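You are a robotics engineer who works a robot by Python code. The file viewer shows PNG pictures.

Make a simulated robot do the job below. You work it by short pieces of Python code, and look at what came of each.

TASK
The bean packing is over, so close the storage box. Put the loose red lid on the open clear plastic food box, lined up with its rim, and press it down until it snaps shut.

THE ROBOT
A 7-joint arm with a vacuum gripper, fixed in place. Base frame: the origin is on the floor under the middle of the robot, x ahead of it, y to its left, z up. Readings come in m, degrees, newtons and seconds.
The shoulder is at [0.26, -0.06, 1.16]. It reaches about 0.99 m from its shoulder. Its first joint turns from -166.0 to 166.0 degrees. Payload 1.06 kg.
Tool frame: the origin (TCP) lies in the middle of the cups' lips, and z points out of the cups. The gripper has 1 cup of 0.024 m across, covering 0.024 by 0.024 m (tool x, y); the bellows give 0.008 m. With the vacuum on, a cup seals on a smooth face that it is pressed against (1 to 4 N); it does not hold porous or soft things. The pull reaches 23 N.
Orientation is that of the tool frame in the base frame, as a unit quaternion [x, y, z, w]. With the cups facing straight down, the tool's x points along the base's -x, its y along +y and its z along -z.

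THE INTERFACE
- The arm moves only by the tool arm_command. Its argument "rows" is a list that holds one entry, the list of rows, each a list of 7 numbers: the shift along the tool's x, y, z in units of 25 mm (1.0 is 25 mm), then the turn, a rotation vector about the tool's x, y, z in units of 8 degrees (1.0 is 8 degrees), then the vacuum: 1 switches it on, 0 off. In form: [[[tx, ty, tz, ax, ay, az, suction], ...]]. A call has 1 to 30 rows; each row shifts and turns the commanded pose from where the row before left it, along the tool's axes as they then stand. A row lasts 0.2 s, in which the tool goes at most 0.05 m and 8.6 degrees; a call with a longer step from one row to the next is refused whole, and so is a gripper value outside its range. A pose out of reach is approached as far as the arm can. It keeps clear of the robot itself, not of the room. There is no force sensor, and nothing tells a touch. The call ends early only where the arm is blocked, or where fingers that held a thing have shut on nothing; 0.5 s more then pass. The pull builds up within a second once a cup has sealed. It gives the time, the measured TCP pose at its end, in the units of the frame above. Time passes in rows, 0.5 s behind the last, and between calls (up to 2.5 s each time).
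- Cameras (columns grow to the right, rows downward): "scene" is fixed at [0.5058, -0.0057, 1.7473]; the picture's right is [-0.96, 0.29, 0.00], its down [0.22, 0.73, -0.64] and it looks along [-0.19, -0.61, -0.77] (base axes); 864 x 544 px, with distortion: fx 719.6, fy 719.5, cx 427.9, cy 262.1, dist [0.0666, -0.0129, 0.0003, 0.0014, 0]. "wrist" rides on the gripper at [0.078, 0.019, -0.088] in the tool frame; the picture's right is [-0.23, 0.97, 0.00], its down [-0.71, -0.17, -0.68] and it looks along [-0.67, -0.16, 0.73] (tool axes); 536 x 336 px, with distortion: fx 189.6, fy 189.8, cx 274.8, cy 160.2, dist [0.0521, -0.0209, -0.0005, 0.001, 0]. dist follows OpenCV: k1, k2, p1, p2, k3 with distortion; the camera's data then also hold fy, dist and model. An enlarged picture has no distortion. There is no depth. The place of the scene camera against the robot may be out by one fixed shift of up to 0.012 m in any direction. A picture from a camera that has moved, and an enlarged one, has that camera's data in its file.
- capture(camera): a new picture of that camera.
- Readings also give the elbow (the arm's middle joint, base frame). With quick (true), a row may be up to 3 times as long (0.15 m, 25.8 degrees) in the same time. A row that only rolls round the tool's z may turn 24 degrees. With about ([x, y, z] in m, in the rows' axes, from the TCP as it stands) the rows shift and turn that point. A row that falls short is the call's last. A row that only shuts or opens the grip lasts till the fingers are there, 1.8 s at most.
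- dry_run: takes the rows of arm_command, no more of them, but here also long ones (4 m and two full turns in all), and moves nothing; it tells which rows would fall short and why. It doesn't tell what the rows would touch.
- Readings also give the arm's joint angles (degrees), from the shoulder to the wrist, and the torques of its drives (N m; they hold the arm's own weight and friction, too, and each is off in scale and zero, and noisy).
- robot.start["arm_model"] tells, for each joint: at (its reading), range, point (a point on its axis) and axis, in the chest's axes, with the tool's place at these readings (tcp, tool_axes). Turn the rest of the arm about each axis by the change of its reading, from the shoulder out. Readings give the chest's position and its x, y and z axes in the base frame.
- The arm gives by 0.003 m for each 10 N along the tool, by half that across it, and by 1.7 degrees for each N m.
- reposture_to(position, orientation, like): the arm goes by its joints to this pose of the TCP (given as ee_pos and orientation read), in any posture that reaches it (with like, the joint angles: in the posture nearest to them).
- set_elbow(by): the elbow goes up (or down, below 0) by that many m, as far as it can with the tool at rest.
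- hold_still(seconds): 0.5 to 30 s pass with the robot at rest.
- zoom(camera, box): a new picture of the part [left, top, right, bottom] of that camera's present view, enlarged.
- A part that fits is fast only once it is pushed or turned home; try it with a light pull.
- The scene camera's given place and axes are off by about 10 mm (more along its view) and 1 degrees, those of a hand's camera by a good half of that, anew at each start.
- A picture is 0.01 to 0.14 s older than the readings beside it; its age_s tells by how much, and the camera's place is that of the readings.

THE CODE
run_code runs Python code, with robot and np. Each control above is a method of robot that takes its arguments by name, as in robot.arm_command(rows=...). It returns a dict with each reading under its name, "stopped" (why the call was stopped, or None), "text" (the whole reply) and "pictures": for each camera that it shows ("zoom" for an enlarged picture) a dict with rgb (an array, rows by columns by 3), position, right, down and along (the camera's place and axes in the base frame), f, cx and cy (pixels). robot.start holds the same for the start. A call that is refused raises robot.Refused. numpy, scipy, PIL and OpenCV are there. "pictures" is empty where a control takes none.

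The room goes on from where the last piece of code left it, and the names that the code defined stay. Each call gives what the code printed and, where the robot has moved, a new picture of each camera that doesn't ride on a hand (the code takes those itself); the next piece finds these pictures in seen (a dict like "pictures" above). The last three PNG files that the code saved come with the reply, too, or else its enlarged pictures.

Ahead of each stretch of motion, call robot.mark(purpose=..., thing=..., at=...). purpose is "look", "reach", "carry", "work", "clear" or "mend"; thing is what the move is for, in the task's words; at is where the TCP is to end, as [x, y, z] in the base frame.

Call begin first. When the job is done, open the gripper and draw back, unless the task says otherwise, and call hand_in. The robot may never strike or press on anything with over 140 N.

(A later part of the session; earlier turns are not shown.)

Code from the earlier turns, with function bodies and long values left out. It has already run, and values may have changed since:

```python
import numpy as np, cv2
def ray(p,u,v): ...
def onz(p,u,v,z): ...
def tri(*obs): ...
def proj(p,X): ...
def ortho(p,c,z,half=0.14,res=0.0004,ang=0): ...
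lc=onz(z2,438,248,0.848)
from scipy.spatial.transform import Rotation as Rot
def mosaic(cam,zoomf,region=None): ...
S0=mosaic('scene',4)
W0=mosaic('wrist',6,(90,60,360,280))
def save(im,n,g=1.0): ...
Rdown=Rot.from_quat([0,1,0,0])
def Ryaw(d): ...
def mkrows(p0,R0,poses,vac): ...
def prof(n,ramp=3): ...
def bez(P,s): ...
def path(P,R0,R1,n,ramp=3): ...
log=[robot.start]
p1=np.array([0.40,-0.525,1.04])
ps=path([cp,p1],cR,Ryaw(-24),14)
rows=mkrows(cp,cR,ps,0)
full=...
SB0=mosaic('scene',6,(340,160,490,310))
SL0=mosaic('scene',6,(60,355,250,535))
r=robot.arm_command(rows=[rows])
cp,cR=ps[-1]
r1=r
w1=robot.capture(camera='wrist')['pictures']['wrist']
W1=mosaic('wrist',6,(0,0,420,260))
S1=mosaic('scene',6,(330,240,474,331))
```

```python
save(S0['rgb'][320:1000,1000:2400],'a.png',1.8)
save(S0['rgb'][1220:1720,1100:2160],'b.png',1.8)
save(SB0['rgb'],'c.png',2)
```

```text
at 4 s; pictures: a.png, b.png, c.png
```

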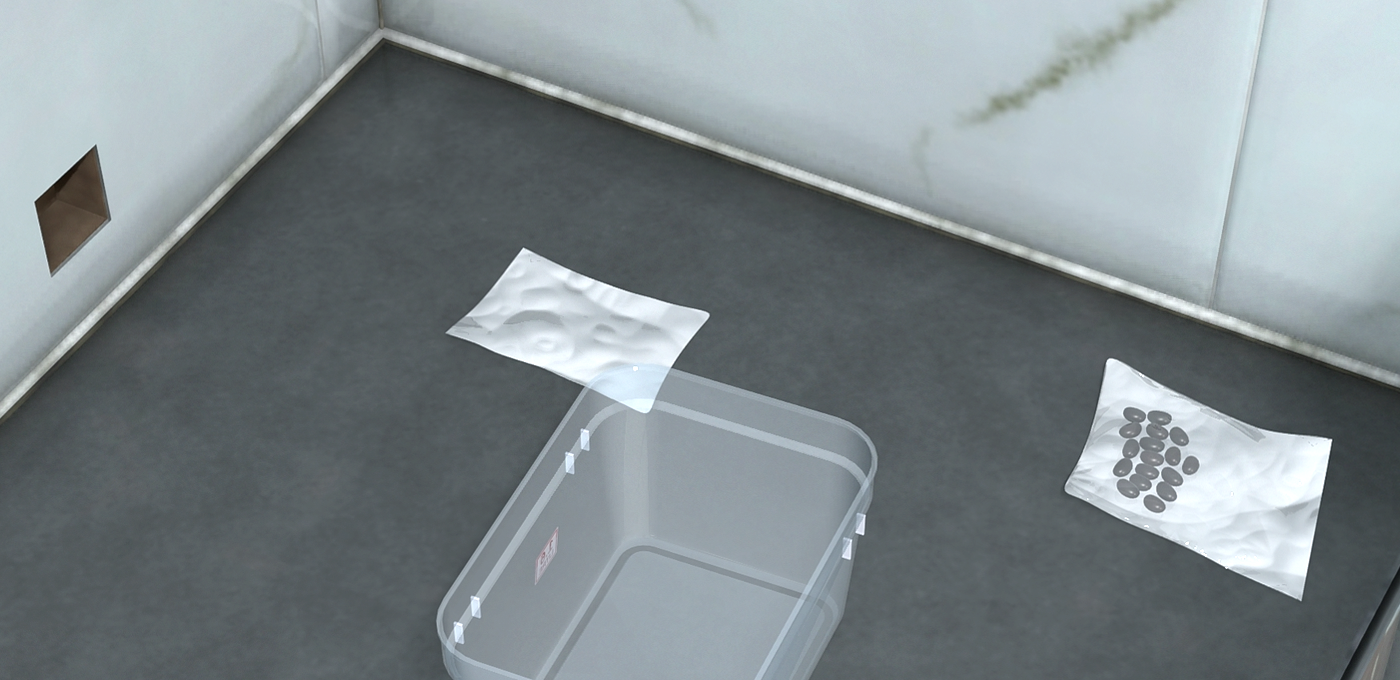

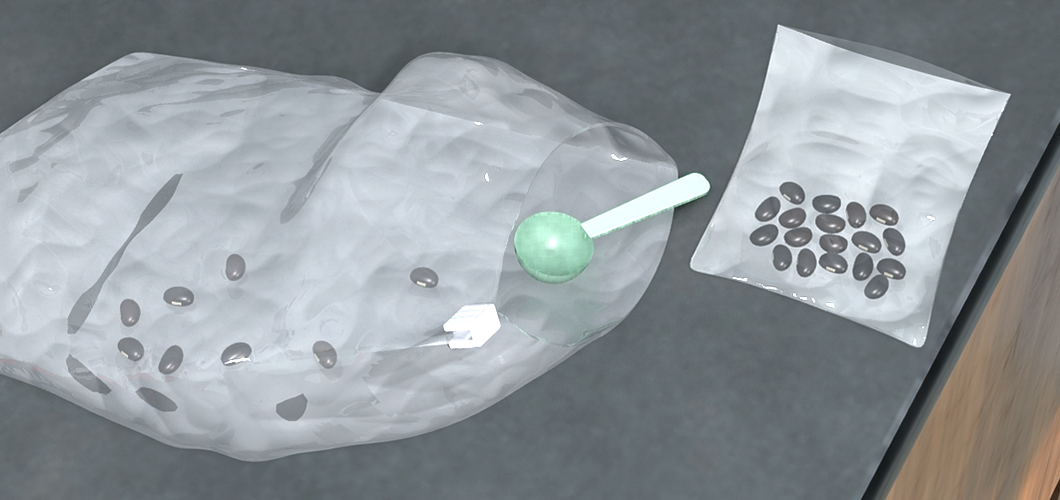

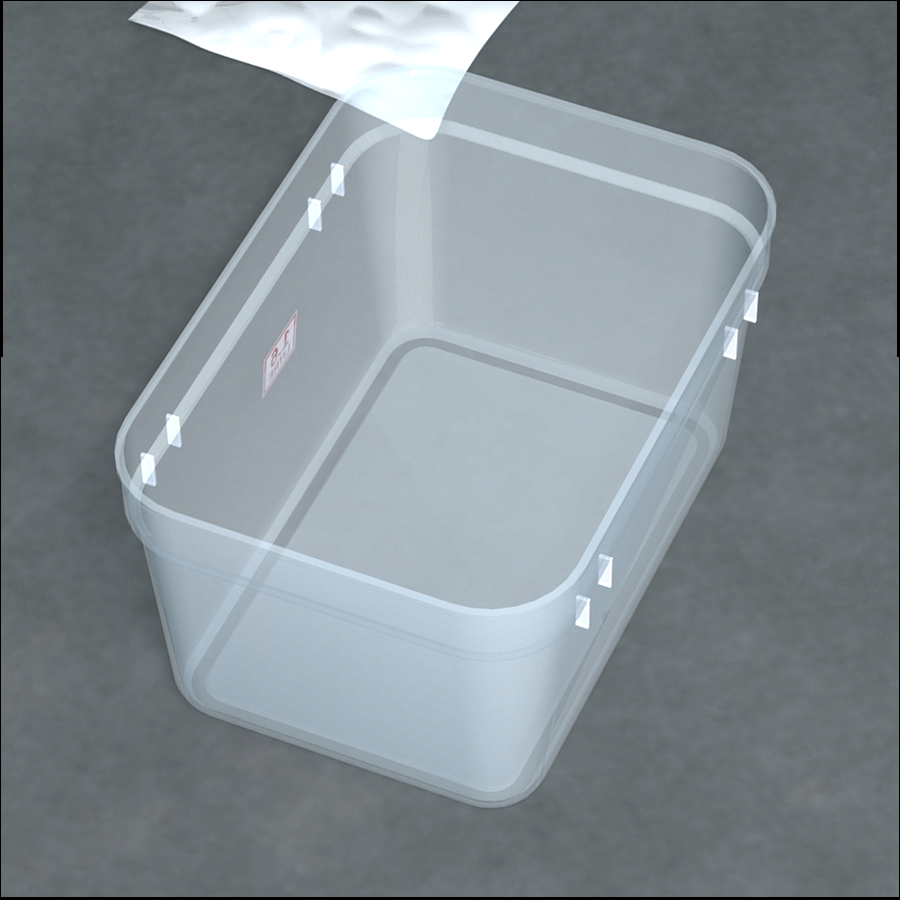

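```python
from scipy.optimize import least_squares
def camR(p): 
    M=np.array([p['right'],p['down'],p['along']],float).T
    U,_,Vt=np.linalg.svd(M);return U@Vt
def corr(p,x,n=None):
    R=camR(p);q=dict(p)
    pos=np.array(p['position'])+R@x[:3];R=R@Rot.from_rotvec(x[3:6]).as_matrix()
    if n is not None:
        pos=pos+n[:3];R=Rot.from_rotvec(n[3:]).as_matrix()@R
    q.update(position=pos,right=R[:,0],down=R[:,1],along=R[:,2],f=p['f']*(1+x[6]));return q
def labelc(p,X,rad=60):
    u,v=proj(p,X)[0].astype(int);im=p['rgb'][v-rad:v+rad,u-rad:u+rad].astype(int)
    m=(im[...,1]>0.55*im[...,0]).astype(np.uint8)
    cs,_=cv2.findContours(m,cv2.RETR_EXTERNAL,cv2.CHAIN_APPROX_NONE);c=max(cs,key=cv2.contourArea)
    e=cv2.fitEllipse(c);return (e[0][0]+u-rad,e[0][1]+v-rad),e[1]
pics={'S0':(S0,'s',None),'SB0':(SB0,'s',None),'SL0':(SL0,'s',None),'S1':(S1,'s',None),'W0':(W0,'w',0),'W1':(W1,'w',1)}
poses={0:robot.start,1:r1}
obs=[]
def add(pic,off,d):
    for k,(u,v) in d.items(): obs.append((pic,k,u+off[0],v+off[1]))
add('S0',(1000,320),dict(h1=(96,145),h2=(110.5,219),h3=(51,277),h4=(35,202),A1=(1332,439),A2=(1301.5,600),B3=(446,333),B4=(523,248),B1=(709,314),bA1=(1191,465),bA2=(1154.5,504),bA3=(1134,414.5)))
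add('S0',(1100,1220),dict(b1=(424,277),b2=(324.5,354),b3=(236.5,354),b4=(235,266.5),b5=(178.5,296.5),b6=(130,312.5),b7=(130.5,349),b8=(171,360)))
add('SB0',(0,0),dict(l1=(337.5,179.5),l2=(315,214.5),l3=(174,430),l4=(148.5,469),r1=(751,306),r2=(730.5,343),r3=(605.5,571),r4=(583,612),lab=(279.5,354)))
add('W0',(0,0),dict(h1=(428,1175),h2=(455,1107.5),h3=(525.5,1121.5),h4=(501,1188.5),A1=(286,376),A2=(569.5,437.5),B3=(458,940),B4=(327,900),B1=(346,811),bA1=(390,506),bA2=(465,543),bA3=(331.5,544),l1=(625.5,987),l2=(654.5,992.5),l3=(816,1027),r1=(676,867.5),r2=(708.5,876),lab=(726,963),b2=(1248,897),b3=(1250.5,939)))
add('W1',(0,330),dict(h1=(707.5,1131),h2=(767,1032),h3=(875,1038),h4=(824,1136.5),B3=(541,735.5),B4=(338,712),B1=(123,493),l1=(471,628.5),l2=(530.5,631),l3=(871.5,640),l4=(928.5,642),r1=(38,156),r2=(120,159.5),r3=(598.5,178),r4=(679,181.5),lab=(701,568)))
add('W1',(1150,0),dict(b1=(456.5,486),b2=(619,566),b3=(651,669),b4=(533.5,718.5),b5=(594,759),b6=(632,797),b7=(677.5,777),b8=(679.5,733)))
c,e=labelc(SL0,lc,70);print(c,e);add('SL0',(0,0),dict(lid=c))
c,e=labelc(W1,onz(W1,1150+969,1113,0.85),60);print(c,e);add('W1',(0,0),dict(lid=c))
cupobs=[('S0',0,3144.5,781),('S1',1,384.5,382)]
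# cup lip outline in wrist picture
def edge_along(img,pts,nrm,rng=8,sign=0):
    from scipy.ndimage import map_coordinates,gaussian_filter1d
    s=np.arange(-rng,rng+.01,0.25);P=pts[:,None,:]+s[None,:,None]*nrm[:,None,:]
    tg=np.c_[-nrm[:,1],nrm[:,0]]
    v=sum(map_coordinates(img,[P[...,1]+k*tg[:,1,None],P[...,0]+k*tg[:,0,None]],order=1) for k in (-2,-1,0,1,2))/5
    g=gaussian_filter1d(v,3,axis=1,order=1)*4
    g=np.abs(g) if sign==0 else g*sign
    i=g.argmax(1);return pts+s[i][:,None]*nrm,g.max(1)
th=np.radians(np.linspace(-15,195,30))
pts=np.c_[1150+490.5+120.5*np.cos(th),916-91*np.sin(th)];nr=np.c_[np.cos(th)/120,-np.sin(th)/91];nr/=np.linalg.norm(nr,axis=1)[:,None]
lip,g=edge_along(W1['rgb'].mean(2),pts,nr,5,1);print(g.round())
axpts=[(1100,647),(1099.5,835),(1097.5,1300)]
def solveBA(verbose=True):
    names=sorted({o[1] for o in obs});X0=[]
    for n in names: X0.append(tri(*[(pics[o[0]][0],o[2],o[3]) for o in obs if o[1]==n])[0])
    K=len(poses)
    def unpack(x): return x[:7],x[7:14],x[14:14+6*K].reshape(K,6),x[14+6*K:16+6*K],x[16+6*K:].reshape(-1,3)
    def cams(x):
        xs,xw,nz,cup,X=unpack(x)
        return {k:(corr(p,xs) if t=='s' else corr(p,xw,nz[i])) for k,(p,t,i) in pics.items()}
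    def res(x):
        xs,xw,nz,cup,X=unpack(x);C=cams(x);R=[]
        for pic,k,u,v in obs: R+=list((proj(C[pic],X[names.index(k)])[0]-[u,v])/1.0)
        for pic,i,u,v in cupobs: R+=list((proj(C[pic],np.array(poses[i]['ee_pos'])+nz[i,:3]+[0,0,cup[1]])[0]-[u,v])/1.5)
        T=np.array(poses[1]['ee_pos'])+nz[1,:3]
        for u,v in lip: R.append((np.linalg.norm(onz(C['W1'],u,v,T[2]+cup[1])[:2]-T[:2])-0.012-cup[0])/0.0002)
        T=np.array(poses[0]['ee_pos'])+nz[0,:3];ax=(Rot.from_rotvec(nz[0,3:])*Rot.from_quat(poses[0]['orientation'])).apply([0,0,1])
        for u,v in axpts:
            o,d=ray(C['W0'],u,v);n=np.cross(d,ax);R.append((o-T)@n/np.linalg.norm(n)/0.0002)
        R+=list(xs/[.012,.012,.02,.017,.017,.017,.005])+list(xw/[.005,.005,.008,.01,.01,.01,.005])
        R+=list((nz/[.0005,.0005,.0005,.002,.002,.002]).ravel())+list(cup/[.0002,.0005])
        return np.array(R)
    x0=np.r_[np.zeros(16+6*K),np.ravel(X0)]
    s=least_squares(res,x0,x_scale=1e-3,loss='soft_l1',f_scale=2)
    xs,xw,nz,cup,X=unpack(s.x);sd=unpack(np.sqrt(np.diag(np.linalg.inv(s.jac.T@s.jac))))
    if verbose:
        print('cost',s.cost,'rms',np.sqrt(np.mean(s.fun[:2*len(obs)]**2)));print('xs',xs,sd[0]);print('xw',xw,sd[1]);print(nz,cup)
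        print('cup res',s.fun[2*len(obs):2*len(obs)+2*len(cupobs)])
        for i,o in enumerate(obs):
            if np.abs(s.fun[2*i:2*i+2]).max()>2: print('big',o,s.fun[2*i:2*i+2])
        for n,p,q in zip(names,X,sd[4]): print(n,p,q)
    return xs,xw,nz,dict(zip(names,X)),cams(s.x)
xs,xw,nz,XX,C=solveBA()
```

```text
(np.float64(602.759033203125), np.float64(477.9134063720703)) (48.079750061035156, 133.984375)
(np.float64(2118.2224617004395), np.float64(1113.0934143066406)) (20.179107666015625, 70.26895141601562)
[25. 27. 25. 26. 22. 21. 25. 27. 27. 29. 32. 15. 29. 23. 16. 17. 19. 20.
 33. 36. 34. 34. 33. 28. 34. 30. 31. 29. 27. 29.]
cost 130.63696250629812 rms 3.035860564697646
xs [-0.0036  0.0025 -0.0049  0.0058 -0.0044 -0.0023  0.0005] [0.0032 0.0036 0.0044 0.0039 0.0034 0.0016 0.004 ]
xw [ 0.0002  0.0001  0.0006 -0.0095  0.0009 -0.0037  0.0081] [0.0003 0.0005 0.0009 0.0033 0.0026 0.0035 0.0024]
[[ 0.0001  0.      0.      0.0025 -0.0026 -0.0021]
 [-0.0001 -0.     -0.     -0.0011  0.003   0.0023]] [0.0004 0.    ]
cup res [-0.6511 -0.4814  1.1339  0.5105]
big ('W0', 'b2', 1248, 897) [ 0.2284 31.3215]
big ('W0', 'b3', 1250.5, 939) [-8.5111 17.0846]
A1 [-0.0202 -0.8143  0.8504] [0.0011 0.0018 0.0016]
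A2 [ 0.0309 -0.7321  0.8459] [0.001  0.0015 0.0013]
B1 [ 0.2207 -0.981   0.8454] [0.0014 0.0018 0.0021]
B3 [ 0.343  -0.9963  0.8514] [0.0014 0.0019 0.0022]
B4 [ 0.2927 -1.0501  0.8465] [0.0015 0.0021 0.0024]
b1 [ 0.4189 -0.5535  0.8415] [0.0008 0.0012 0.0015]
b2 [ 0.4611 -0.5333  0.8397] [0.0009 0.0012 0.0016]
b3 [ 0.4912 -0.542   0.8409] [0.001  0.0011 0.0015]
b4 [ 0.484  -0.5774  0.8419] [0.001  0.0012 0.0015]
b5 [ 0.5064 -0.5714  0.8413] [0.001  0.0012 0.0015]
b6 [ 0.5245 -0.5697  0.8417] [0.0011 0.0012 0.0015]
b7 [ 0.527  -0.5551  0.8411] [0.0011 0.0012 0.0015]
b8 [ 0.514  -0.5465  0.8412] [0.001  0.0012 0.0015]
bA1 [ 0.0442 -0.8214  0.8459] [0.0011 0.0017 0.0016]
bA2 [ 0.0689 -0.804   0.8457] [0.0011 0.0016 0.0015]
bA3 [ 0.0563 -0.8587  0.8459] [0.0012 0.0017 0.0017]
h1 [ 0.4798 -1.0763  0.931 ] [0.0017 0.002  0.0026]
h2 [ 0.4803 -1.0772  0.8874] [0.0018 0.0022 0.0026]
h3 [ 0.5123 -1.045   0.8871] [0.0018 0.0021 0.0026]
h4 [ 0.5119 -1.0447  0.9306] [0.0017 0.002  0.0025]
l1 [ 0.3142 -0.847   0.9134] [0.001  0.0013 0.0017]
l2 [ 0.3238 -0.8356  0.9133] [0.001  0.0013 0.0017]
l3 [ 0.3799 -0.7684  0.913 ] [0.001  0.0012 0.0016]
l4 [ 0.3894 -0.7582  0.9117] [0.0009 0.0014 0.0016]
lab [ 0.3418 -0.8091  0.89  ] [0.001  0.0014 0.0016]
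lid [ 0.7326 -0.5465  0.8431] [0.0016 0.0013 0.0017]
r1 [ 0.2202 -0.7682  0.9129] [0.0009 0.0012 0.0014]
r2 [ 0.2298 -0.7566  0.9131] [0.0009 0.0011 0.0013]
r3 [ 0.2858 -0.689   0.913 ] [0.001  0.0026 0.0028]
r4 [ 0.2954 -0.6775  0.913 ] [0.001  0.0026 0.003 ]
at 4 s; pictures: none, as the robot has not moved
```

```python
obs[:]=[o for o in obs if not(o[0]=='W0' and o[1] in('b2','b3'))]
add('W0',(0,0),dict(b0=(1248,897),b2=(1250.5,939)));add('W1',(1150,0),dict(b0=(530,400)))
xs,xw,nz,XX,C=solveBA()
```

```text
cost 9.572678816914667 rms 0.2503686434292885
xs [-0.0111  0.0033 -0.0007  0.0061  0.0042 -0.0042  0.0009] [0.0027 0.0033 0.0042 0.0037 0.0029 0.0016 0.0039]
xw [ 0.0003  0.0008  0.0011 -0.0026  0.0012 -0.0024  0.0021] [0.0002 0.0005 0.0008 0.0028 0.0024 0.0032 0.002 ]
[[ 0.     -0.      0.      0.0006 -0.0014  0.0006]
 [-0.0001  0.     -0.     -0.0001  0.0015 -0.0005]] [0.0004 0.    ]
cup res [ 0.1949  0.103  -0.0005 -0.5789]
A1 [-0.0229 -0.8138  0.8504] [0.001  0.0016 0.0015]
A2 [ 0.0283 -0.7319  0.8452] [0.0009 0.0014 0.0013]
B1 [ 0.2174 -0.9796  0.844 ] [0.0012 0.0017 0.002 ]
B3 [ 0.3395 -0.9946  0.85  ] [0.0013 0.0018 0.0021]
B4 [ 0.2891 -1.0483  0.845 ] [0.0014 0.0019 0.0022]
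b0 [ 0.412  -0.5251  0.844 ] [0.0008 0.001  0.0015]
b1 [ 0.417  -0.5513  0.8441] [0.0008 0.0011 0.0014]
b2 [ 0.4587 -0.5309  0.844 ] [0.0008 0.001  0.0013]
b3 [ 0.4888 -0.5401  0.8439] [0.0009 0.001  0.0013]
b4 [ 0.4816 -0.5754  0.844 ] [0.0009 0.0011 0.0014]
b5 [ 0.5038 -0.5694  0.8434] [0.0009 0.0011 0.0014]
b6 [ 0.5218 -0.5678  0.8438] [0.0009 0.0011 0.0014]
b7 [ 0.5244 -0.5533  0.8433] [0.0009 0.0011 0.0014]
b8 [ 0.5115 -0.5447  0.8434] [0.0009 0.0011 0.0013]
bA1 [ 0.0414 -0.8209  0.8455] [0.001  0.0016 0.0015]
bA2 [ 0.0661 -0.8035  0.8451] [0.001  0.0015 0.0015]
bA3 [ 0.0535 -0.858   0.8456] [0.0011 0.0016 0.0016]
h1 [ 0.4758 -1.0734  0.9294] [0.0015 0.0018 0.0024]
h2 [ 0.4761 -1.0744  0.8859] [0.0016 0.0019 0.0024]
h3 [ 0.5081 -1.0423  0.8857] [0.0016 0.0019 0.0024]
h4 [ 0.5079 -1.0419  0.9291] [0.0015 0.0018 0.0023]
l1 [ 0.3118 -0.846   0.9122] [0.0009 0.0012 0.0016]
l2 [ 0.3214 -0.8346  0.912 ] [0.0009 0.0012 0.0015]
l3 [ 0.3777 -0.7674  0.9119] [0.0009 0.0011 0.0014]
l4 [ 0.3873 -0.7563  0.9117] [0.0008 0.0013 0.0015]
lab [ 0.3393 -0.8083  0.8887] [0.0009 0.0012 0.0015]
lid [ 0.728  -0.5448  0.8451] [0.0013 0.0012 0.0015]
r1 [ 0.218  -0.7676  0.9117] [0.0008 0.0011 0.0013]
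r2 [ 0.2276 -0.756   0.9119] [0.0008 0.0011 0.0013]
r3 [ 0.2837 -0.6897  0.9106] [0.001  0.0026 0.0029]
r4 [ 0.2935 -0.6776  0.9113] [0.0009 0.0026 0.003 ]
at 4 s; pictures: none, as the robot has not moved
```

```python
def rrect(cx,cy,z,ang,a,b,r,n=14,nc=7):
    P=[];N=[]
    for k,(sx,sy) in enumerate([(1,1),(-1,1),(-1,-1),(1,-1)]):
        for t in (np.arange(nc)+.5)/nc*np.pi/2+k*np.pi/2:
            P.append([sx*(a-r)+r*np.cos(t),sy*(b-r)+r*np.sin(t)]);N.append([np.cos(t),np.sin(t)])
        for s in (np.arange(n)+.5)/n*2-1:
            p,q=[([-s*(a-r),b],[0,1]),([-a,-s*(b-r)],[-1,0]),([s*(a-r),-b],[0,-1]),([a,s*(b-r)],[1,0])][k];P.append(p);N.append(q)
    c,s=np.cos(np.radians(ang)),np.sin(np.radians(ang));M=np.array([[c,s],[-s,c]])
    P=np.array(P)@M+[cx,cy];N=np.array(N)@M
    return np.c_[P,np.full(len(P),z)],np.c_[N,np.zeros(len(P))]
def draw(p,Xs,g=1.0,crop=None):
    im=np.clip(p['rgb'].astype(float)*g,0,255).astype(np.uint8).copy()
    for X,col in zip(Xs,[(0,255,0),(255,255,0),(0,255,255),(255,0,255)]):
        for u,v in proj(p,X):
            if abs(u)<1e4 and abs(v)<1e4: cv2.circle(im,(int(u*16),int(v*16)),20,col,-1,cv2.LINE_AA,4)
    if crop: im=im[crop[1]:crop[3],crop[0]:crop[2]]
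    return im
bc=(XX['r2']+XX['l3']+XX['r1']+XX['l4'])/4;d=XX['l3']-XX['l1'];bang=np.degrees(np.arctan2(d[1],d[0]));print(bc,bang)
ims=[ortho(C[k],bc,0.932,half=0.11,res=0.00025,ang=bang)[100:780] for k in('SB0','W0','W1')]
for im,n,g in zip(ims,'abc',(2,1.6,1.6)): save(im,n+'.png',g)
```

```text
[ 0.3027 -0.7618  0.9118] 49.97329890060686
at 4 s; pictures: a.png, b.png, c.png
```

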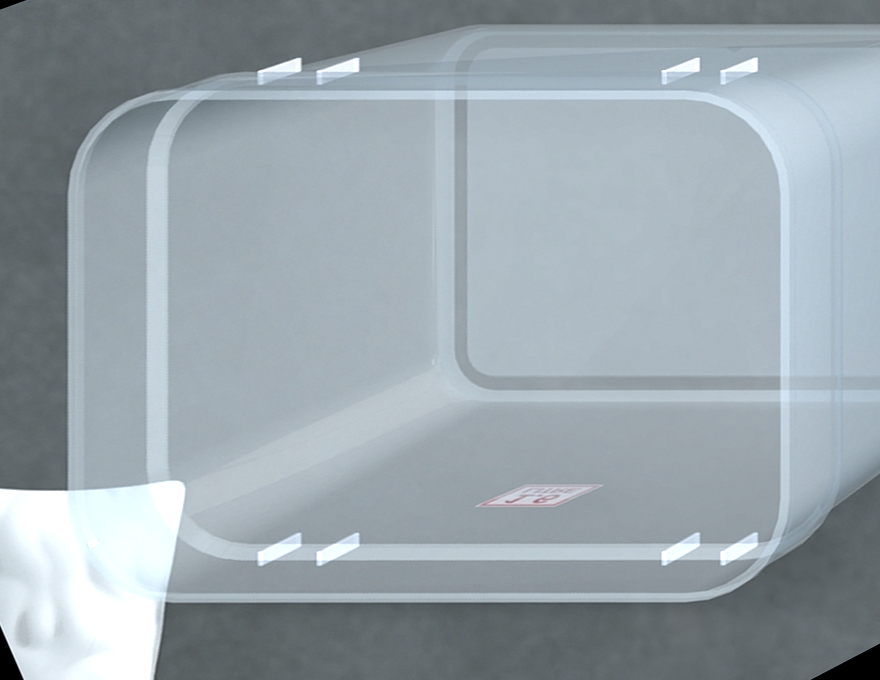

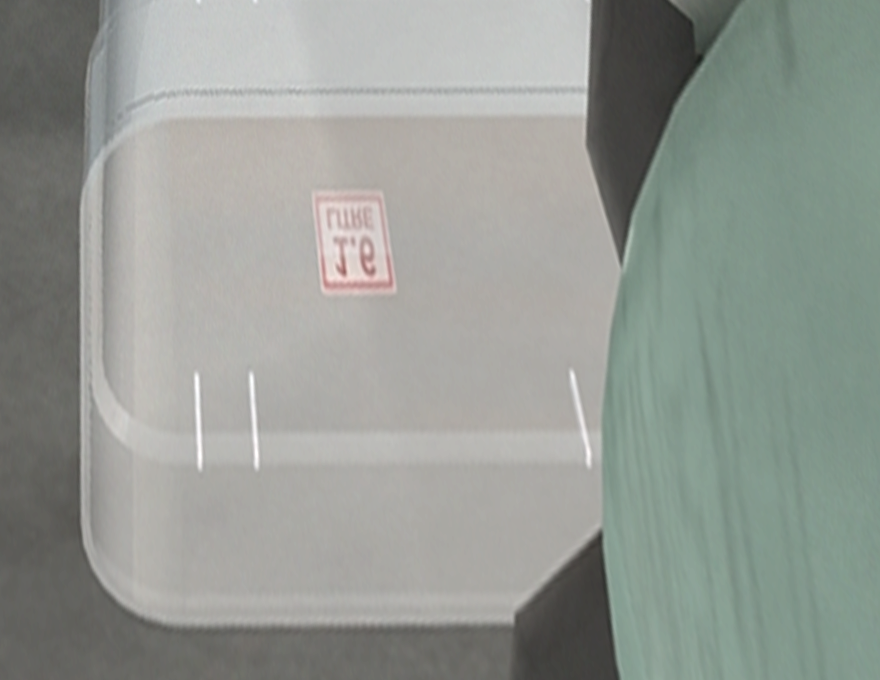

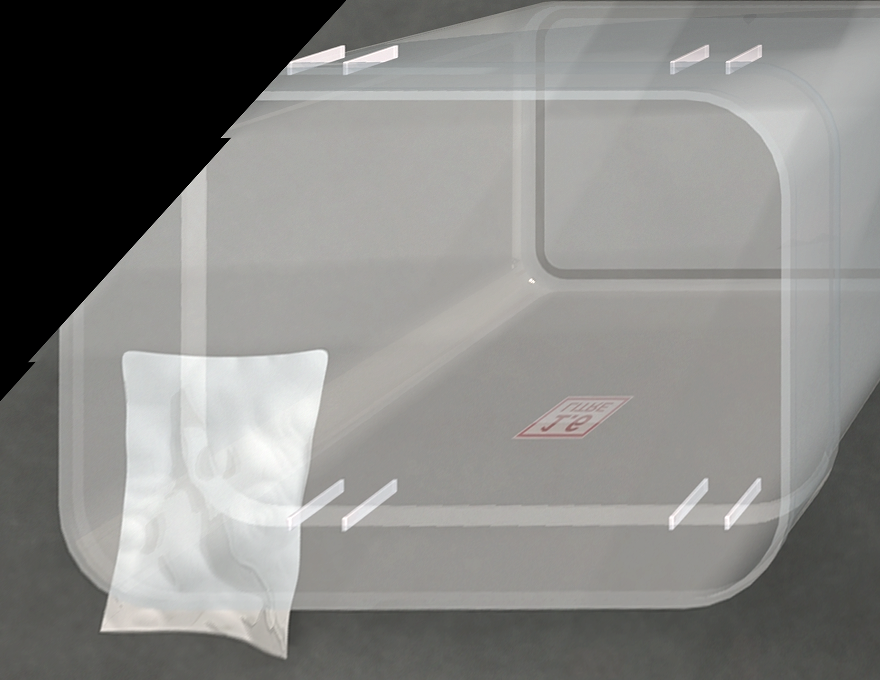

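```python
ims=[ortho(C[k],XX['lid'],0.851,half=0.11,res=0.00025,ang=45)[100:780] for k in('SL0','W1')]
for im,n,g in zip(ims,'abc',(1.7,1.1,1.6)): save(im,n+'.png',g)
```

```text
at 4 s; pictures: a.png, b.png
```

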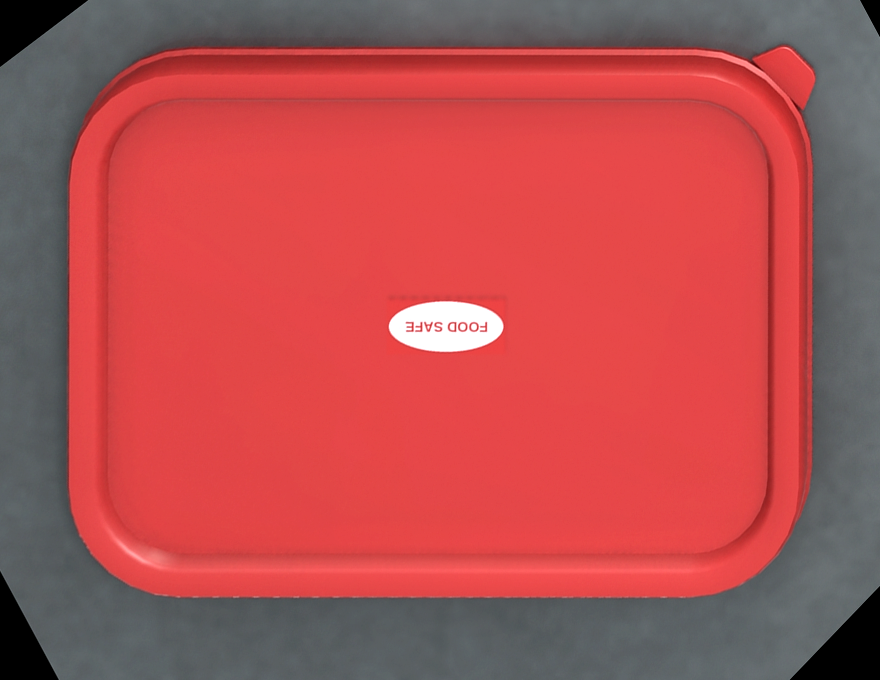

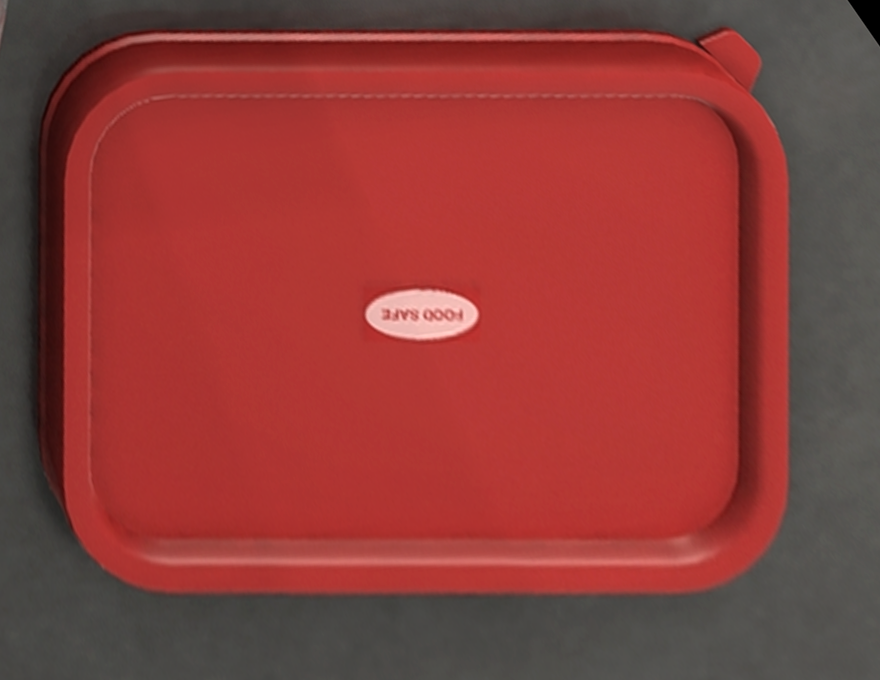

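```python
def go(ps,vac):
    global cp,cR
    rows=mkrows(cp,cR,ps,vac)
    r=robot.arm_command(rows=[rows]);log.append(r);print(r['text'],'\nstopped:',r['stopped'])
    cp,cR=np.array(ps[-1][0],float),ps[-1][1]
    print('cmd',cp,'err mm',(np.array(r['ee_pos'])-cp)*1000,'rot err',np.degrees((Rot.from_quat(r['orientation'])*cR.inv()).as_rotvec()))
    return r
robot.mark(purpose='reach',thing='red lid',at=[0.728,-0.545,0.843])
p2=np.array([0.7285,-0.5448,0.875])
r2=go(path([cp,[0.60,-0.537,1.005],[p2[0],p2[1],0.97],p2],cR,Ryaw(-31.5),12),0)
W2=mosaic('wrist',6,(0,0,536,260))
S2=mosaic('scene',6,(60,355,250,535))
save(cv2.resize(W2['rgb'],None,fx=.5,fy=.5,interpolation=cv2.INTER_AREA),'a.png',1.2)
save(draw(corr(S2,xs),[np.array([r2['ee_pos']])],1.7),'b.png')
```

```text
t: 7.3
ee_pos: [0.727, -0.5433, 0.877]
orientation: [0.27, 0.963, -0.001, -0.002]
joint angles: [42.4, 62.3, 3.8, 74.8, -5.3, 43.1, -5.4]
joint torques: [0.51, -30.76, -0.63, -7.05, -0.8, -0.16, -0.34]
elbow: [0.5434, -0.3146, 1.3194]
joints allow a turn about the tool's z of: [210.0, -200.0]
chest position: [0.2618, -0.0012, 1.1599]
chest axes: [[1.0, 0.0, -0.0012], [0.0, 1.0, 0.0012], [0.0012, -0.0012, 1.0]] 
stopped: None
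cmd [ 0.7285 -0.5448  0.875 ] err mm [-1.5  1.5  2. ] rot err [-0.0481  0.2516  0.1758]
at 7 s; pictures: scene, a.png, b.png
```

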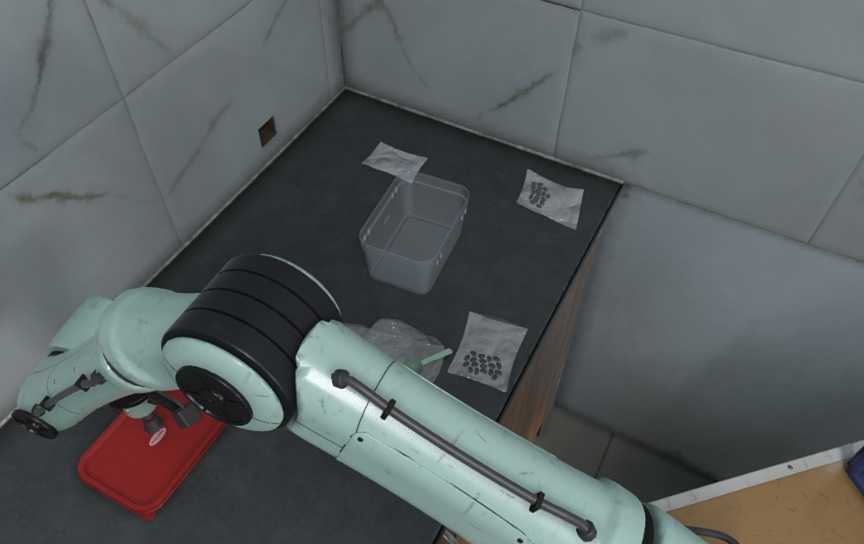

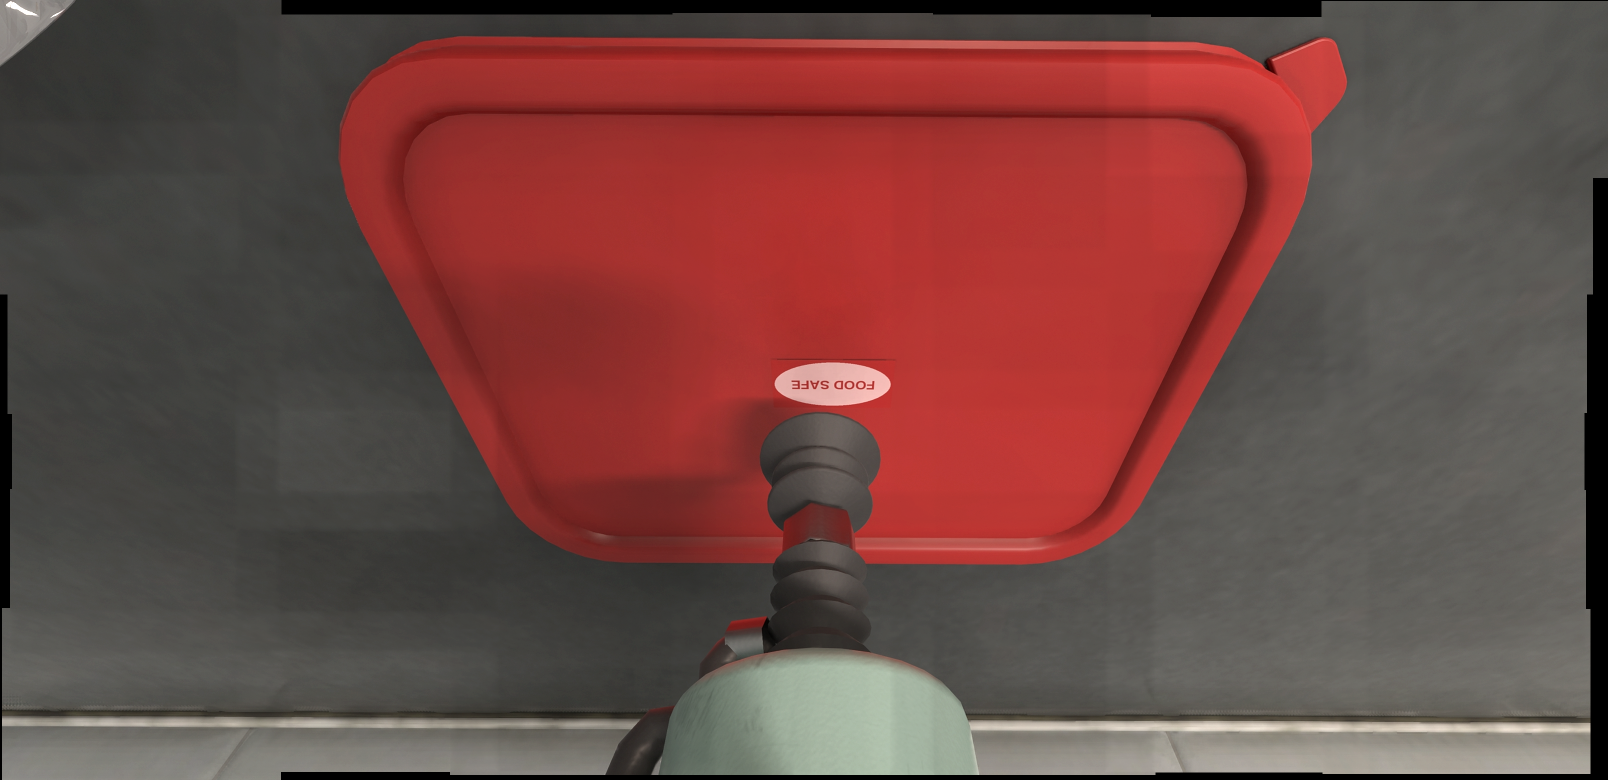

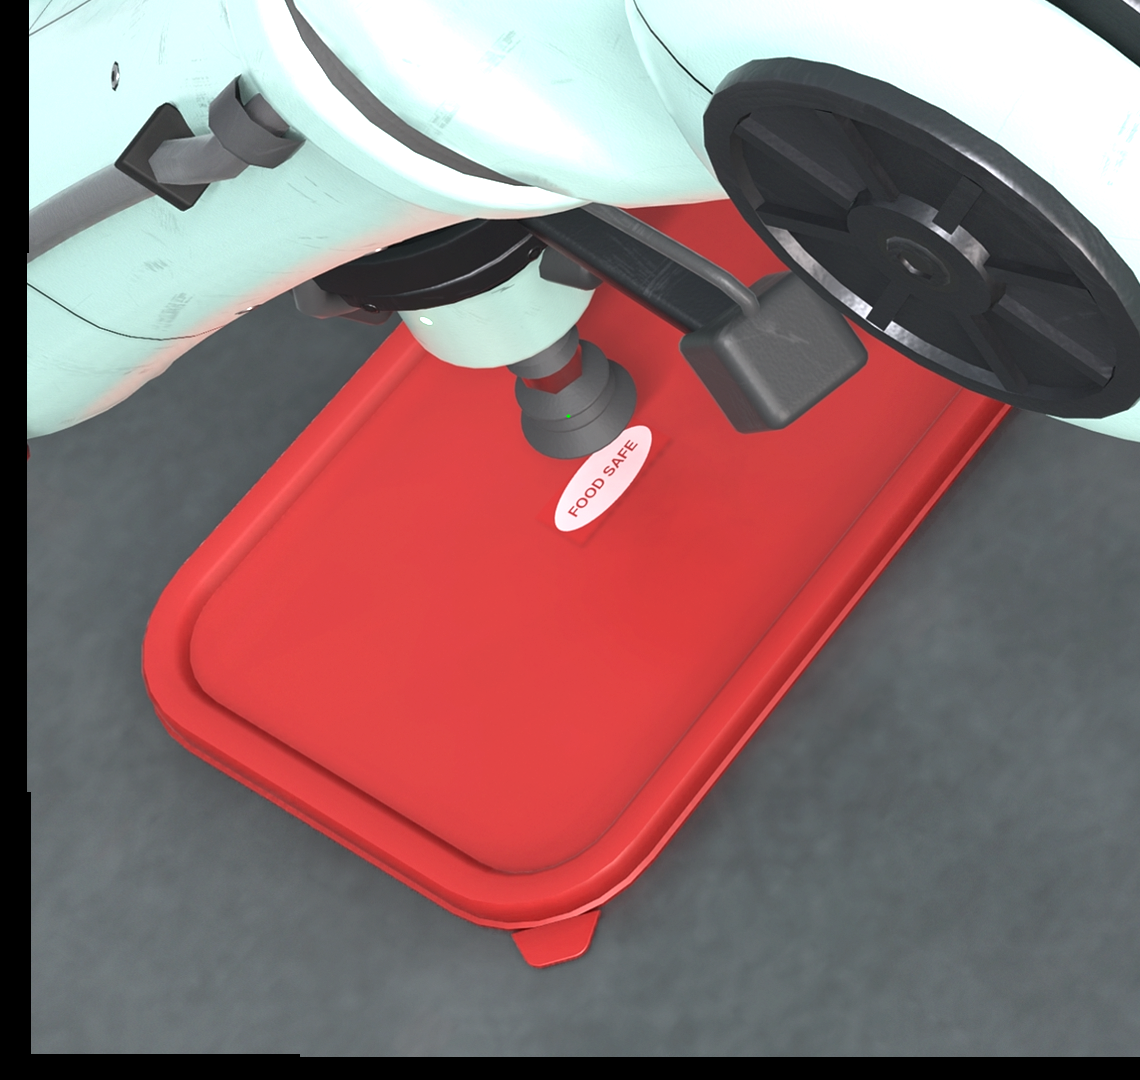

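```python
pics['W2']=(W2,'w',2);pics['S2']=(S2,'s',None);poses[2]=r2
def fitcup(p,uv0,z,angs,chan,sign):
    # fit lip circle (r=12.3mm) at height z; angs: picture directions visible
    X=onz(p,*uv0,z)
    for it in range(3):
        t=np.linspace(0,2*np.pi,72,endpoint=False);N=np.c_[np.cos(t),np.sin(t),0*t]
        uv=proj(p,X+0.0123*N);tg=np.roll(uv,-1,0)-np.roll(uv,1,0);n=np.c_[tg[:,1],-tg[:,0]];n/=np.linalg.norm(n,axis=1)[:,None]
        n*=np.sign(((uv-proj(p,X))*n).sum(1))[:,None]
        a=np.degrees(np.arctan2(n[:,1],n[:,0]));m=((a-angs[0])%360)<=((angs[1]-angs[0])%360)
        e,g=edge_along(chan,uv[m],n[m],4,sign)
        Q=np.array([onz(p,u,v,z)[:2] for u,v in e])
        s=least_squares(lambda x:(np.linalg.norm(Q-x[:2],axis=1)-x[2])*1e4,[X[0],X[1],.0123],loss='soft_l1');X[:2]=s.x[:2]
    print('r',s.x[2],'rms',np.std(s.fun)/10,proj(p,X)[0]);return proj(p,X)[0]
c2=fitcup(corr(S2,xs),(579,406),0.877,(-50,160),S2['rgb'][...,0].astype(float),1)
c1=fitcup(corr(S1,xs),(384.5,382),1.0407,(-10,190),S1['rgb'][...,1].astype(float)*0+S1['rgb'][...,0],-1)
c0=fitcup(corr(S0,xs),(3144.5,781),1.1209,(10,220),S0['rgb'].mean(2),1)
cupobs[:]=[('S0',0,*c0),('S1',1,*c1),('S2',2,*c2)]
def label_ortho(p,X):
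    im=ortho(p,X,X[2],half=0.022,res=0.0001).astype(float);m=((im[...,1]>0.55*im[...,0])&(im[...,1]>110)).astype(np.uint8)
    cs,_=cv2.findContours(m,cv2.RETR_EXTERNAL,cv2.CHAIN_APPROX_NONE);e=cv2.fitEllipse(max(cs,key=cv2.contourArea))
    Y=X+[(e[0][0]-220)*1e-4,-(e[0][1]-220)*1e-4,0];print(Y,e[1:]);return proj(p,Y)[0]
add('W2',(0,0),dict(lid=label_ortho(corr(W2,xw),XX['lid'])))
label_ortho(C['SL0'],XX['lid'])
im=ortho(corr(W2,xw),XX['lid'],0.851,half=0.11,res=0.00025,ang=45)[100:780];save(im,'a.png')
xs,xw,nz,XX,C=solveBA()
```

```text
r 0.012376129344921289 rms 0.10775123103079162 [578.8064 407.7232]
r 0.012700646015205961 rms 0.10597436456586093 [382.6134 375.3798]
r 0.012379983998652255 rms 0.017244116341079682 [3143.4096  781.5453]
[ 0.73   -0.5423  0.8451] ((124.37954711914062, 283.40460205078125), 44.90459060668945)
[ 0.7279 -0.5448  0.8451] ((125.11477661132812, 285.849853515625), 44.9957389831543)
cost 15.276924147016894 rms 0.2660845159384993
xs [-0.0091  0.0049 -0.0059  0.007   0.0016 -0.0053  0.0031] [0.0026 0.0033 0.004  0.0035 0.0026 0.001  0.0041]
xw [ 0.      0.001   0.0019 -0.0022  0.0016 -0.004  -0.001 ] [0.0002 0.0004 0.0008 0.0024 0.0022 0.0031 0.002 ]
[[-0.0001 -0.0001  0.      0.0015 -0.0007  0.0003]
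 [ 0.0005  0.0002  0.0001  0.0019  0.0011  0.0005]
 [-0.0004 -0.0001 -0.0001 -0.002  -0.0004 -0.0007]] [0.0004 0.    ]
cup res [-0.1999 -0.6802  0.8739  1.1025 -0.7992 -1.0919]
A1 [-0.0227 -0.8154  0.8488] [0.0009 0.0015 0.0015]
A2 [ 0.0285 -0.733   0.8438] [0.0008 0.0013 0.0012]
B1 [ 0.2184 -0.9816  0.8425] [0.001  0.0015 0.0018]
B3 [ 0.341  -0.9966  0.8485] [0.0009 0.0016 0.0019]
B4 [ 0.2905 -1.0506  0.8435] [0.001  0.0017 0.002 ]
b0 [ 0.4128 -0.5247  0.8429] [0.0006 0.0008 0.0014]
b1 [ 0.4179 -0.5511  0.8427] [0.0005 0.0009 0.0013]
b2 [ 0.4597 -0.5304  0.8428] [0.0005 0.0008 0.0011]
b3 [ 0.4899 -0.5396  0.8427] [0.0005 0.0008 0.0012]
b4 [ 0.4828 -0.575   0.8428] [0.0005 0.0009 0.0013]
b5 [ 0.5051 -0.569   0.8423] [0.0006 0.0008 0.0012]
b6 [ 0.5231 -0.5672  0.8427] [0.0006 0.0008 0.0012]
b7 [ 0.5257 -0.5526  0.8422] [0.0006 0.0008 0.0012]
b8 [ 0.5127 -0.5441  0.8423] [0.0006 0.0008 0.0012]
bA1 [ 0.0418 -0.8225  0.844 ] [0.0009 0.0014 0.0014]
bA2 [ 0.0666 -0.8049  0.8436] [0.0009 0.0014 0.0014]
bA3 [ 0.054  -0.8597  0.8441] [0.001  0.0015 0.0015]
h1 [ 0.4781 -1.0756  0.9282] [0.0011 0.0016 0.0021]
h2 [ 0.4784 -1.0766  0.8845] [0.0011 0.0018 0.0021]
h3 [ 0.5104 -1.0443  0.8843] [0.0011 0.0017 0.002 ]
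h4 [ 0.5103 -1.0438  0.9279] [0.001  0.0016 0.002 ]
l1 [ 0.3129 -0.847   0.9111] [0.0007 0.0011 0.0014]
l2 [ 0.3226 -0.8356  0.911 ] [0.0007 0.0011 0.0014]
l3 [ 0.3789 -0.768   0.9109] [0.0006 0.001  0.0012]
l4 [ 0.3885 -0.7567  0.9108] [0.0005 0.0012 0.0014]
lab [ 0.3405 -0.8092  0.8876] [0.0006 0.0011 0.0013]
lid [ 0.73   -0.5434  0.8443] [0.0007 0.0008 0.0013]
r1 [ 0.2188 -0.7685  0.9108] [0.0006 0.001  0.0012]
r2 [ 0.2285 -0.7568  0.9109] [0.0006 0.001  0.0012]
r3 [ 0.2851 -0.6883  0.9117] [0.0009 0.0026 0.0029]
r4 [ 0.2948 -0.6763  0.9124] [0.0008 0.0026 0.0031]
at 7 s; pictures: a.png
```

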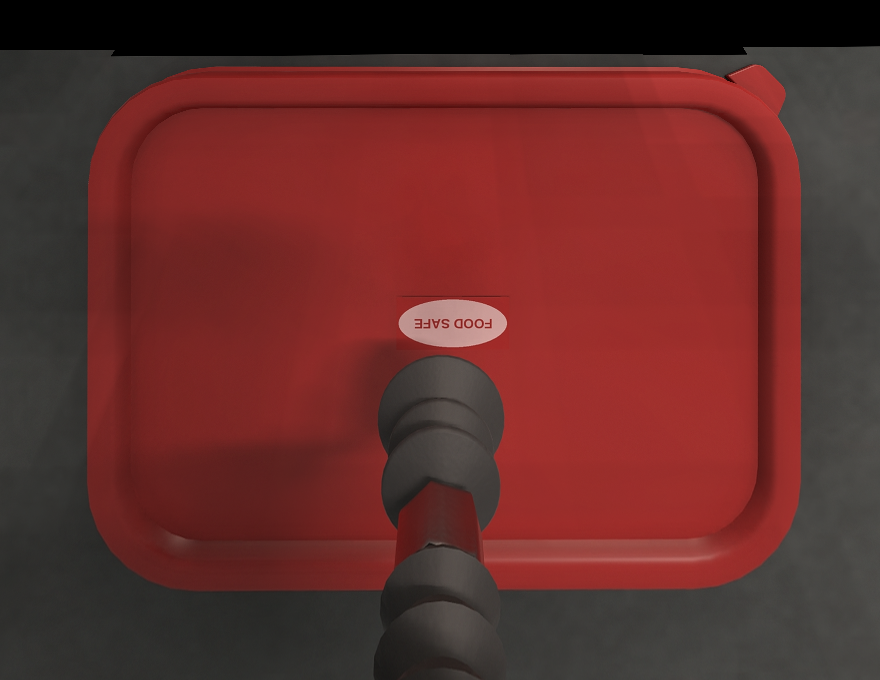

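```python
c1=fitcup(corr(S1,xs),(385,381),1.0407,(0,180),S1['rgb'][...,0].astype(float)-S1['rgb'][...,1],-1)
cupobs[1]=('S1',1,*c1)
xs,xw,nz,XX,C=solveBA(False);print(xs,xw,nz,XX['lid'],(XX['r2']+XX['l3']+XX['r1']+XX['l4'])/4)
def redness(p):
    im=p['rgb'].astype(float);return (im[...,0]-im[...,1])/(im[...,0]+im[...,1]+20)
def side_edges(p,c,ang,a,b,z,sides=range(4),rng=22,frac=0.95):
    out=[];u=np.array([np.cos(np.radians(ang)),np.sin(np.radians(ang)),0]);v=np.array([-u[1],u[0],0]);c=np.array([c[0],c[1],z])
    red=redness(p)
    for k in sides:
        n,t,h,l=[(u,v,a,b),(v,u,b,a),(-u,v,a,b),(-v,u,b,a)][k]
        X=c+h*n+np.linspace(-1,1,30)[:,None]*(l-0.03)*frac*t
        uv=proj(p,X);tg=uv[-1]-uv[0];tg/=np.linalg.norm(tg);nn=np.array([tg[1],-tg[0]])
        if nn@(proj(p,X[0]+.001*n)[0]-uv[0])<0: nn=-nn
        e,g=edge_along(red,uv,np.tile(nn,(30,1)),rng,-1)
        out.append((k,e[g>0.04]))
    return out
lidc=XX['lid'].copy();u45=np.array([.7071,.7071,0]);v45=np.array([-.7071,.7071,0])
E={k:side_edges(C[k],lidc-0.002*u45,45,0.092,0.067,0.848) for k in('SL0','W1','W2')}
tab=[]
for k in E:
    for s,e in E[k]:
        n=[u45,v45,-u45,-v45][s];t=[v45,u45,v45,u45][s]
        Q=np.array([onz(C[k],*x,0.848) for x in e])-lidc;h=np.median(Q@n)
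        o=C[k]['position']-lidc;tn=(h-o@n)/(C[k]['position'][2]-0.848)
        print(k,s,len(e),'h %.2f sd %.2f tan %.2f slope deg %.2f'%(h*1e3,np.std(Q@n)*1e3,tn,np.degrees(np.polyfit(Q@t,Q@n,1)[0])));tab.append((s,h*1e3,tn))
def supp(x,s,tn):
    du,dv,a,b,zt,df,zf=x
    return [du+a,dv+b,-du+a,-dv+b][s]+max(tn*(zt-1)-1+np.hypot(1,tn),df+tn*zf,df+tn*(zf+1.0))
s=least_squares(lambda x:[supp(x,s,tn)-h for s,h,tn in tab],[-2,0,91,65,1,1,-9]);print(s.x,s.fun)
```

```text
r 0.012403089888109875 rms 0.14159077299505823 [382.0868 378.4429]
[-0.0086  0.0037 -0.0051  0.0059  0.0012 -0.0053  0.0024] [-0.      0.0009  0.0013 -0.0028  0.0021 -0.0037  0.0003] [[-0.0002 -0.0001  0.      0.0016 -0.0008  0.0003]
 [ 0.0005  0.0003  0.      0.0017  0.0014  0.0005]
 [-0.0004 -0.0002 -0.0001 -0.0021 -0.0005 -0.0006]] [ 0.7299 -0.5433  0.8446] [ 0.3037 -0.7622  0.9111]
SL0 0 30 h 92.94 sd 0.05 tan -0.15 slope deg 0.03
SL0 1 30 h 72.20 sd 0.57 tan -0.51 slope deg -0.51
SL0 2 30 h 94.52 sd 0.03 tan 0.36 slope deg -0.01
SL0 3 30 h 66.35 sd 0.08 tan 0.67 slope deg -0.06
W1 0 30 h 90.40 sd 0.07 tan 1.14 slope deg -0.16
W1 1 30 h 75.80 sd 0.93 tan -0.88 slope deg 0.78
W1 2 30 h 100.07 sd 0.16 tan -0.46 slope deg 0.16
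W1 3 30 h 67.18 sd 0.07 tan 1.39 slope deg -0.03
W2 0 30 h 89.41 sd 0.08 tan 0.79 slope deg -0.20
W2 1 30 h 68.25 sd 0.02 tan -0.10 slope deg 0.03
W2 2 30 h 94.09 sd 0.10 tan 0.80 slope deg -0.28
W2 3 24 h 66.48 sd 0.82 tan 1.27 slope deg -0.28
[-2.2331 -0.2897 91.8554 65.9231  0.9525  1.7305 -9.4666] [-0.1366  0.0139 -0.384   0.0323 -0.3106 -0.0612  0.1366 -0.3198  0.4471
  0.0473  0.2474  0.2876]
at 7 s; pictures: none, as the robot has not moved
```

```python
Ms=[];Ts=[]
for W,r in((W0,robot.start),(W1,r1),(W2,r2)):
    R=Rot.from_quat(r['orientation']);Ms.append((R.inv()*Rot.from_matrix(camR(W))));Ts.append(camR(W).T@(np.array(r['ee_pos'])-W['position']))
print(np.array(Ts));Mm=Rot.concatenate(Ms).mean();Tm=np.mean(Ts,0)
def toolpose(W): return W['position']+camR(W)@Tm,Rot.from_matrix(camR(W))*Mm.inv()
w=robot.capture(camera='wrist')['pictures']['wrist'];p,R=toolpose(w);print(p,np.degrees((R*cR.inv()).as_rotvec()),w['position'],W2['position'])
z=robot.zoom(camera='wrist',box=[232,105,322,161])['pictures']['zoom'];label_ortho(corr(z,xw,nz[2]),XX['lid']);label_ortho(C['W2'],XX['lid'])
```

```text
[[-0.0001 -0.0025  0.1188]
 [-0.0006 -0.0032  0.1188]
 [-0.0006 -0.0017  0.1171]]
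[ 0.7273 -0.5433  0.8757] [-0.1163  0.2033  0.234 ] [ 0.6718 -0.4868  0.9635] [ 0.6718 -0.4868  0.9635]
[ 0.7299 -0.5433  0.8446] ((124.86279296875, 285.14593505859375), 44.80195617675781)
[ 0.7299 -0.5433  0.8446] ((125.20856475830078, 285.21649169921875), 44.793907165527344)
at 7 s; pictures: 166_zoom.png
```

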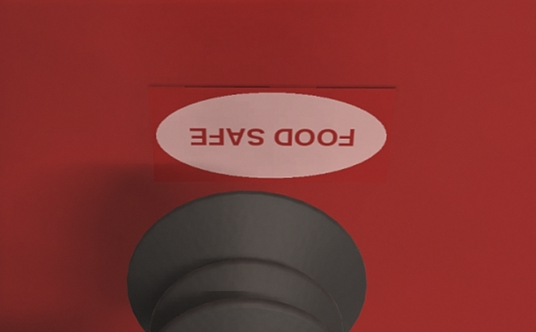

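```python
Tm=Ts[0];Mm=Ms[0]
def posed(W):
    p,R=toolpose(W);return {'ee_pos':p,'orientation':R.as_quat()}
for i,W in enumerate((W0,W1,W2)): poses[i]=posed(W);print(poses[i])
xs,xw,nz,XX,C=solveBA()
print((XX['r2']+XX['l3']+XX['r1']+XX['l4'])/4)
```

```text
{'ee_pos': array([-0.0974, -0.4888,  1.1209]), 'orientation': array([-0.   ,  1.   ,  0.001, -0.   ])}
{'ee_pos': array([ 0.3993, -0.525 ,  1.0412]), 'orientation': array([0.2093, 0.9779, 0.0003, 0.0025])}
{'ee_pos': array([ 0.7278, -0.5433,  0.8752]), 'orientation': array([ 0.2703,  0.9628, -0.0021, -0.0004])}
cost 8.745474385598758 rms 0.2460040701470884
xs [-0.0077  0.0016 -0.0052  0.0036  0.     -0.0055  0.0016] [0.0024 0.0031 0.0039 0.0034 0.0024 0.001  0.0039]
xw [ 0.0002  0.0016  0.0012 -0.0011  0.0051 -0.0016 -0.    ] [0.0002 0.0004 0.0008 0.0024 0.0021 0.003  0.0019]
[[-0.     -0.0001  0.0001 -0.0002 -0.0009 -0.0008]
 [ 0.0001  0.0002 -0.0001  0.0006  0.0008  0.0009]
 [-0.0001 -0.0001  0.0001  0.0001 -0.0002  0.0001]] [ 0.0005 -0.    ]
cup res [ 0.1036  0.0466  0.3713 -0.1323 -0.1841  0.2492]
A1 [-0.0221 -0.8152  0.8479] [0.0009 0.0014 0.0014]
A2 [ 0.0291 -0.7324  0.8433] [0.0008 0.0013 0.0012]
B1 [ 0.2193 -0.9814  0.8413] [0.0009 0.0015 0.0017]
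B3 [ 0.342  -0.9964  0.8473] [0.0009 0.0015 0.0018]
B4 [ 0.2915 -1.0506  0.842 ] [0.001  0.0016 0.0019]
b0 [ 0.4132 -0.5239  0.8434] [0.0006 0.0008 0.0014]
b1 [ 0.4184 -0.5503  0.8432] [0.0005 0.0008 0.0013]
b2 [ 0.4602 -0.5296  0.8433] [0.0005 0.0008 0.0011]
b3 [ 0.4904 -0.5387  0.8433] [0.0005 0.0008 0.0012]
b4 [ 0.4834 -0.5741  0.8433] [0.0005 0.0008 0.0012]
b5 [ 0.5056 -0.5681  0.8428] [0.0005 0.0008 0.0012]
b6 [ 0.5237 -0.5664  0.8433] [0.0005 0.0008 0.0012]
b7 [ 0.5262 -0.5517  0.8428] [0.0005 0.0008 0.0012]
b8 [ 0.5133 -0.5432  0.8429] [0.0005 0.0008 0.0012]
bA1 [ 0.0425 -0.8221  0.8432] [0.0009 0.0014 0.0014]
bA2 [ 0.0673 -0.8045  0.8429] [0.0009 0.0013 0.0014]
bA3 [ 0.0547 -0.8594  0.8432] [0.0009 0.0014 0.0015]
h1 [ 0.4792 -1.0756  0.9271] [0.001  0.0016 0.002 ]
h2 [ 0.4795 -1.0767  0.8832] [0.0011 0.0017 0.0021]
h3 [ 0.5116 -1.0442  0.8832] [0.001  0.0016 0.002 ]
h4 [ 0.5113 -1.0438  0.9269] [0.001  0.0015 0.002 ]
l1 [ 0.3136 -0.8466  0.9106] [0.0006 0.0011 0.0014]
l2 [ 0.3233 -0.8352  0.9105] [0.0006 0.001  0.0013]
l3 [ 0.3796 -0.7675  0.9107] [0.0005 0.0009 0.0012]
l4 [ 0.3891 -0.7563  0.9106] [0.0005 0.0012 0.0014]
lab [ 0.3412 -0.8087  0.8872] [0.0006 0.0011 0.0013]
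lid [ 0.7307 -0.5425  0.8453] [0.0007 0.0008 0.0013]
r1 [ 0.2194 -0.7679  0.9105] [0.0006 0.0009 0.0011]
r2 [ 0.229  -0.7563  0.9107] [0.0006 0.0009 0.0011]
r3 [ 0.2854 -0.6883  0.9112] [0.0008 0.0026 0.0029]
r4 [ 0.2951 -0.6762  0.9119] [0.0008 0.0026 0.0031]
[ 0.3043 -0.762   0.9106]
at 7 s; pictures: none, as the robot has not moved
```

```python
p3=np.array([0.7297,-0.5451,0.8418])
robot.mark(purpose='reach',thing='red lid',at=p3.tolist())
ps=[(np.r_[cp[:2]+(p3[:2]-cp[:2])*k,z],Ryaw(-31.5)) for k,z in((.5,0.868),(.9,0.857),(1,0.849),(1,0.8445),(1,0.8418),(1,0.8418))]
r3=go(ps,[0,0,0,1,1,1])
W3=mosaic('wrist',3,(0,0,536,260));print(toolpose(W3)[0])
save(W3['rgb'],'a.png',1.2)
```

```text
t: 8.6
ee_pos: [0.7277, -0.545, 0.8443]
orientation: [0.27, 0.963, 0.0, 0.001]
joint angles: [42.4, 65.8, 3.9, 73.1, -5.5, 41.1, -5.4]
joint torques: [-0.06, -15.17, 0.49, -0.03, 0.46, -0.42, -0.27]
elbow: [0.5527, -0.3243, 1.2956]
joints allow a turn about the tool's z of: [210.0, -200.0]
chest position: [0.2619, 0.0001, 1.1586]
chest axes: [[1.0, 0.0, -0.0007], [0.0, 1.0, 0.0005], [0.0007, -0.0005, 1.0]] 
stopped: None
cmd [ 0.7297 -0.5451  0.8418] err mm [-2.   0.1  2.5] rot err [-0.0311 -0.1103  0.1758]
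[ 0.7299 -0.5437  0.8438]
at 9 s; pictures: scene, a.png
```

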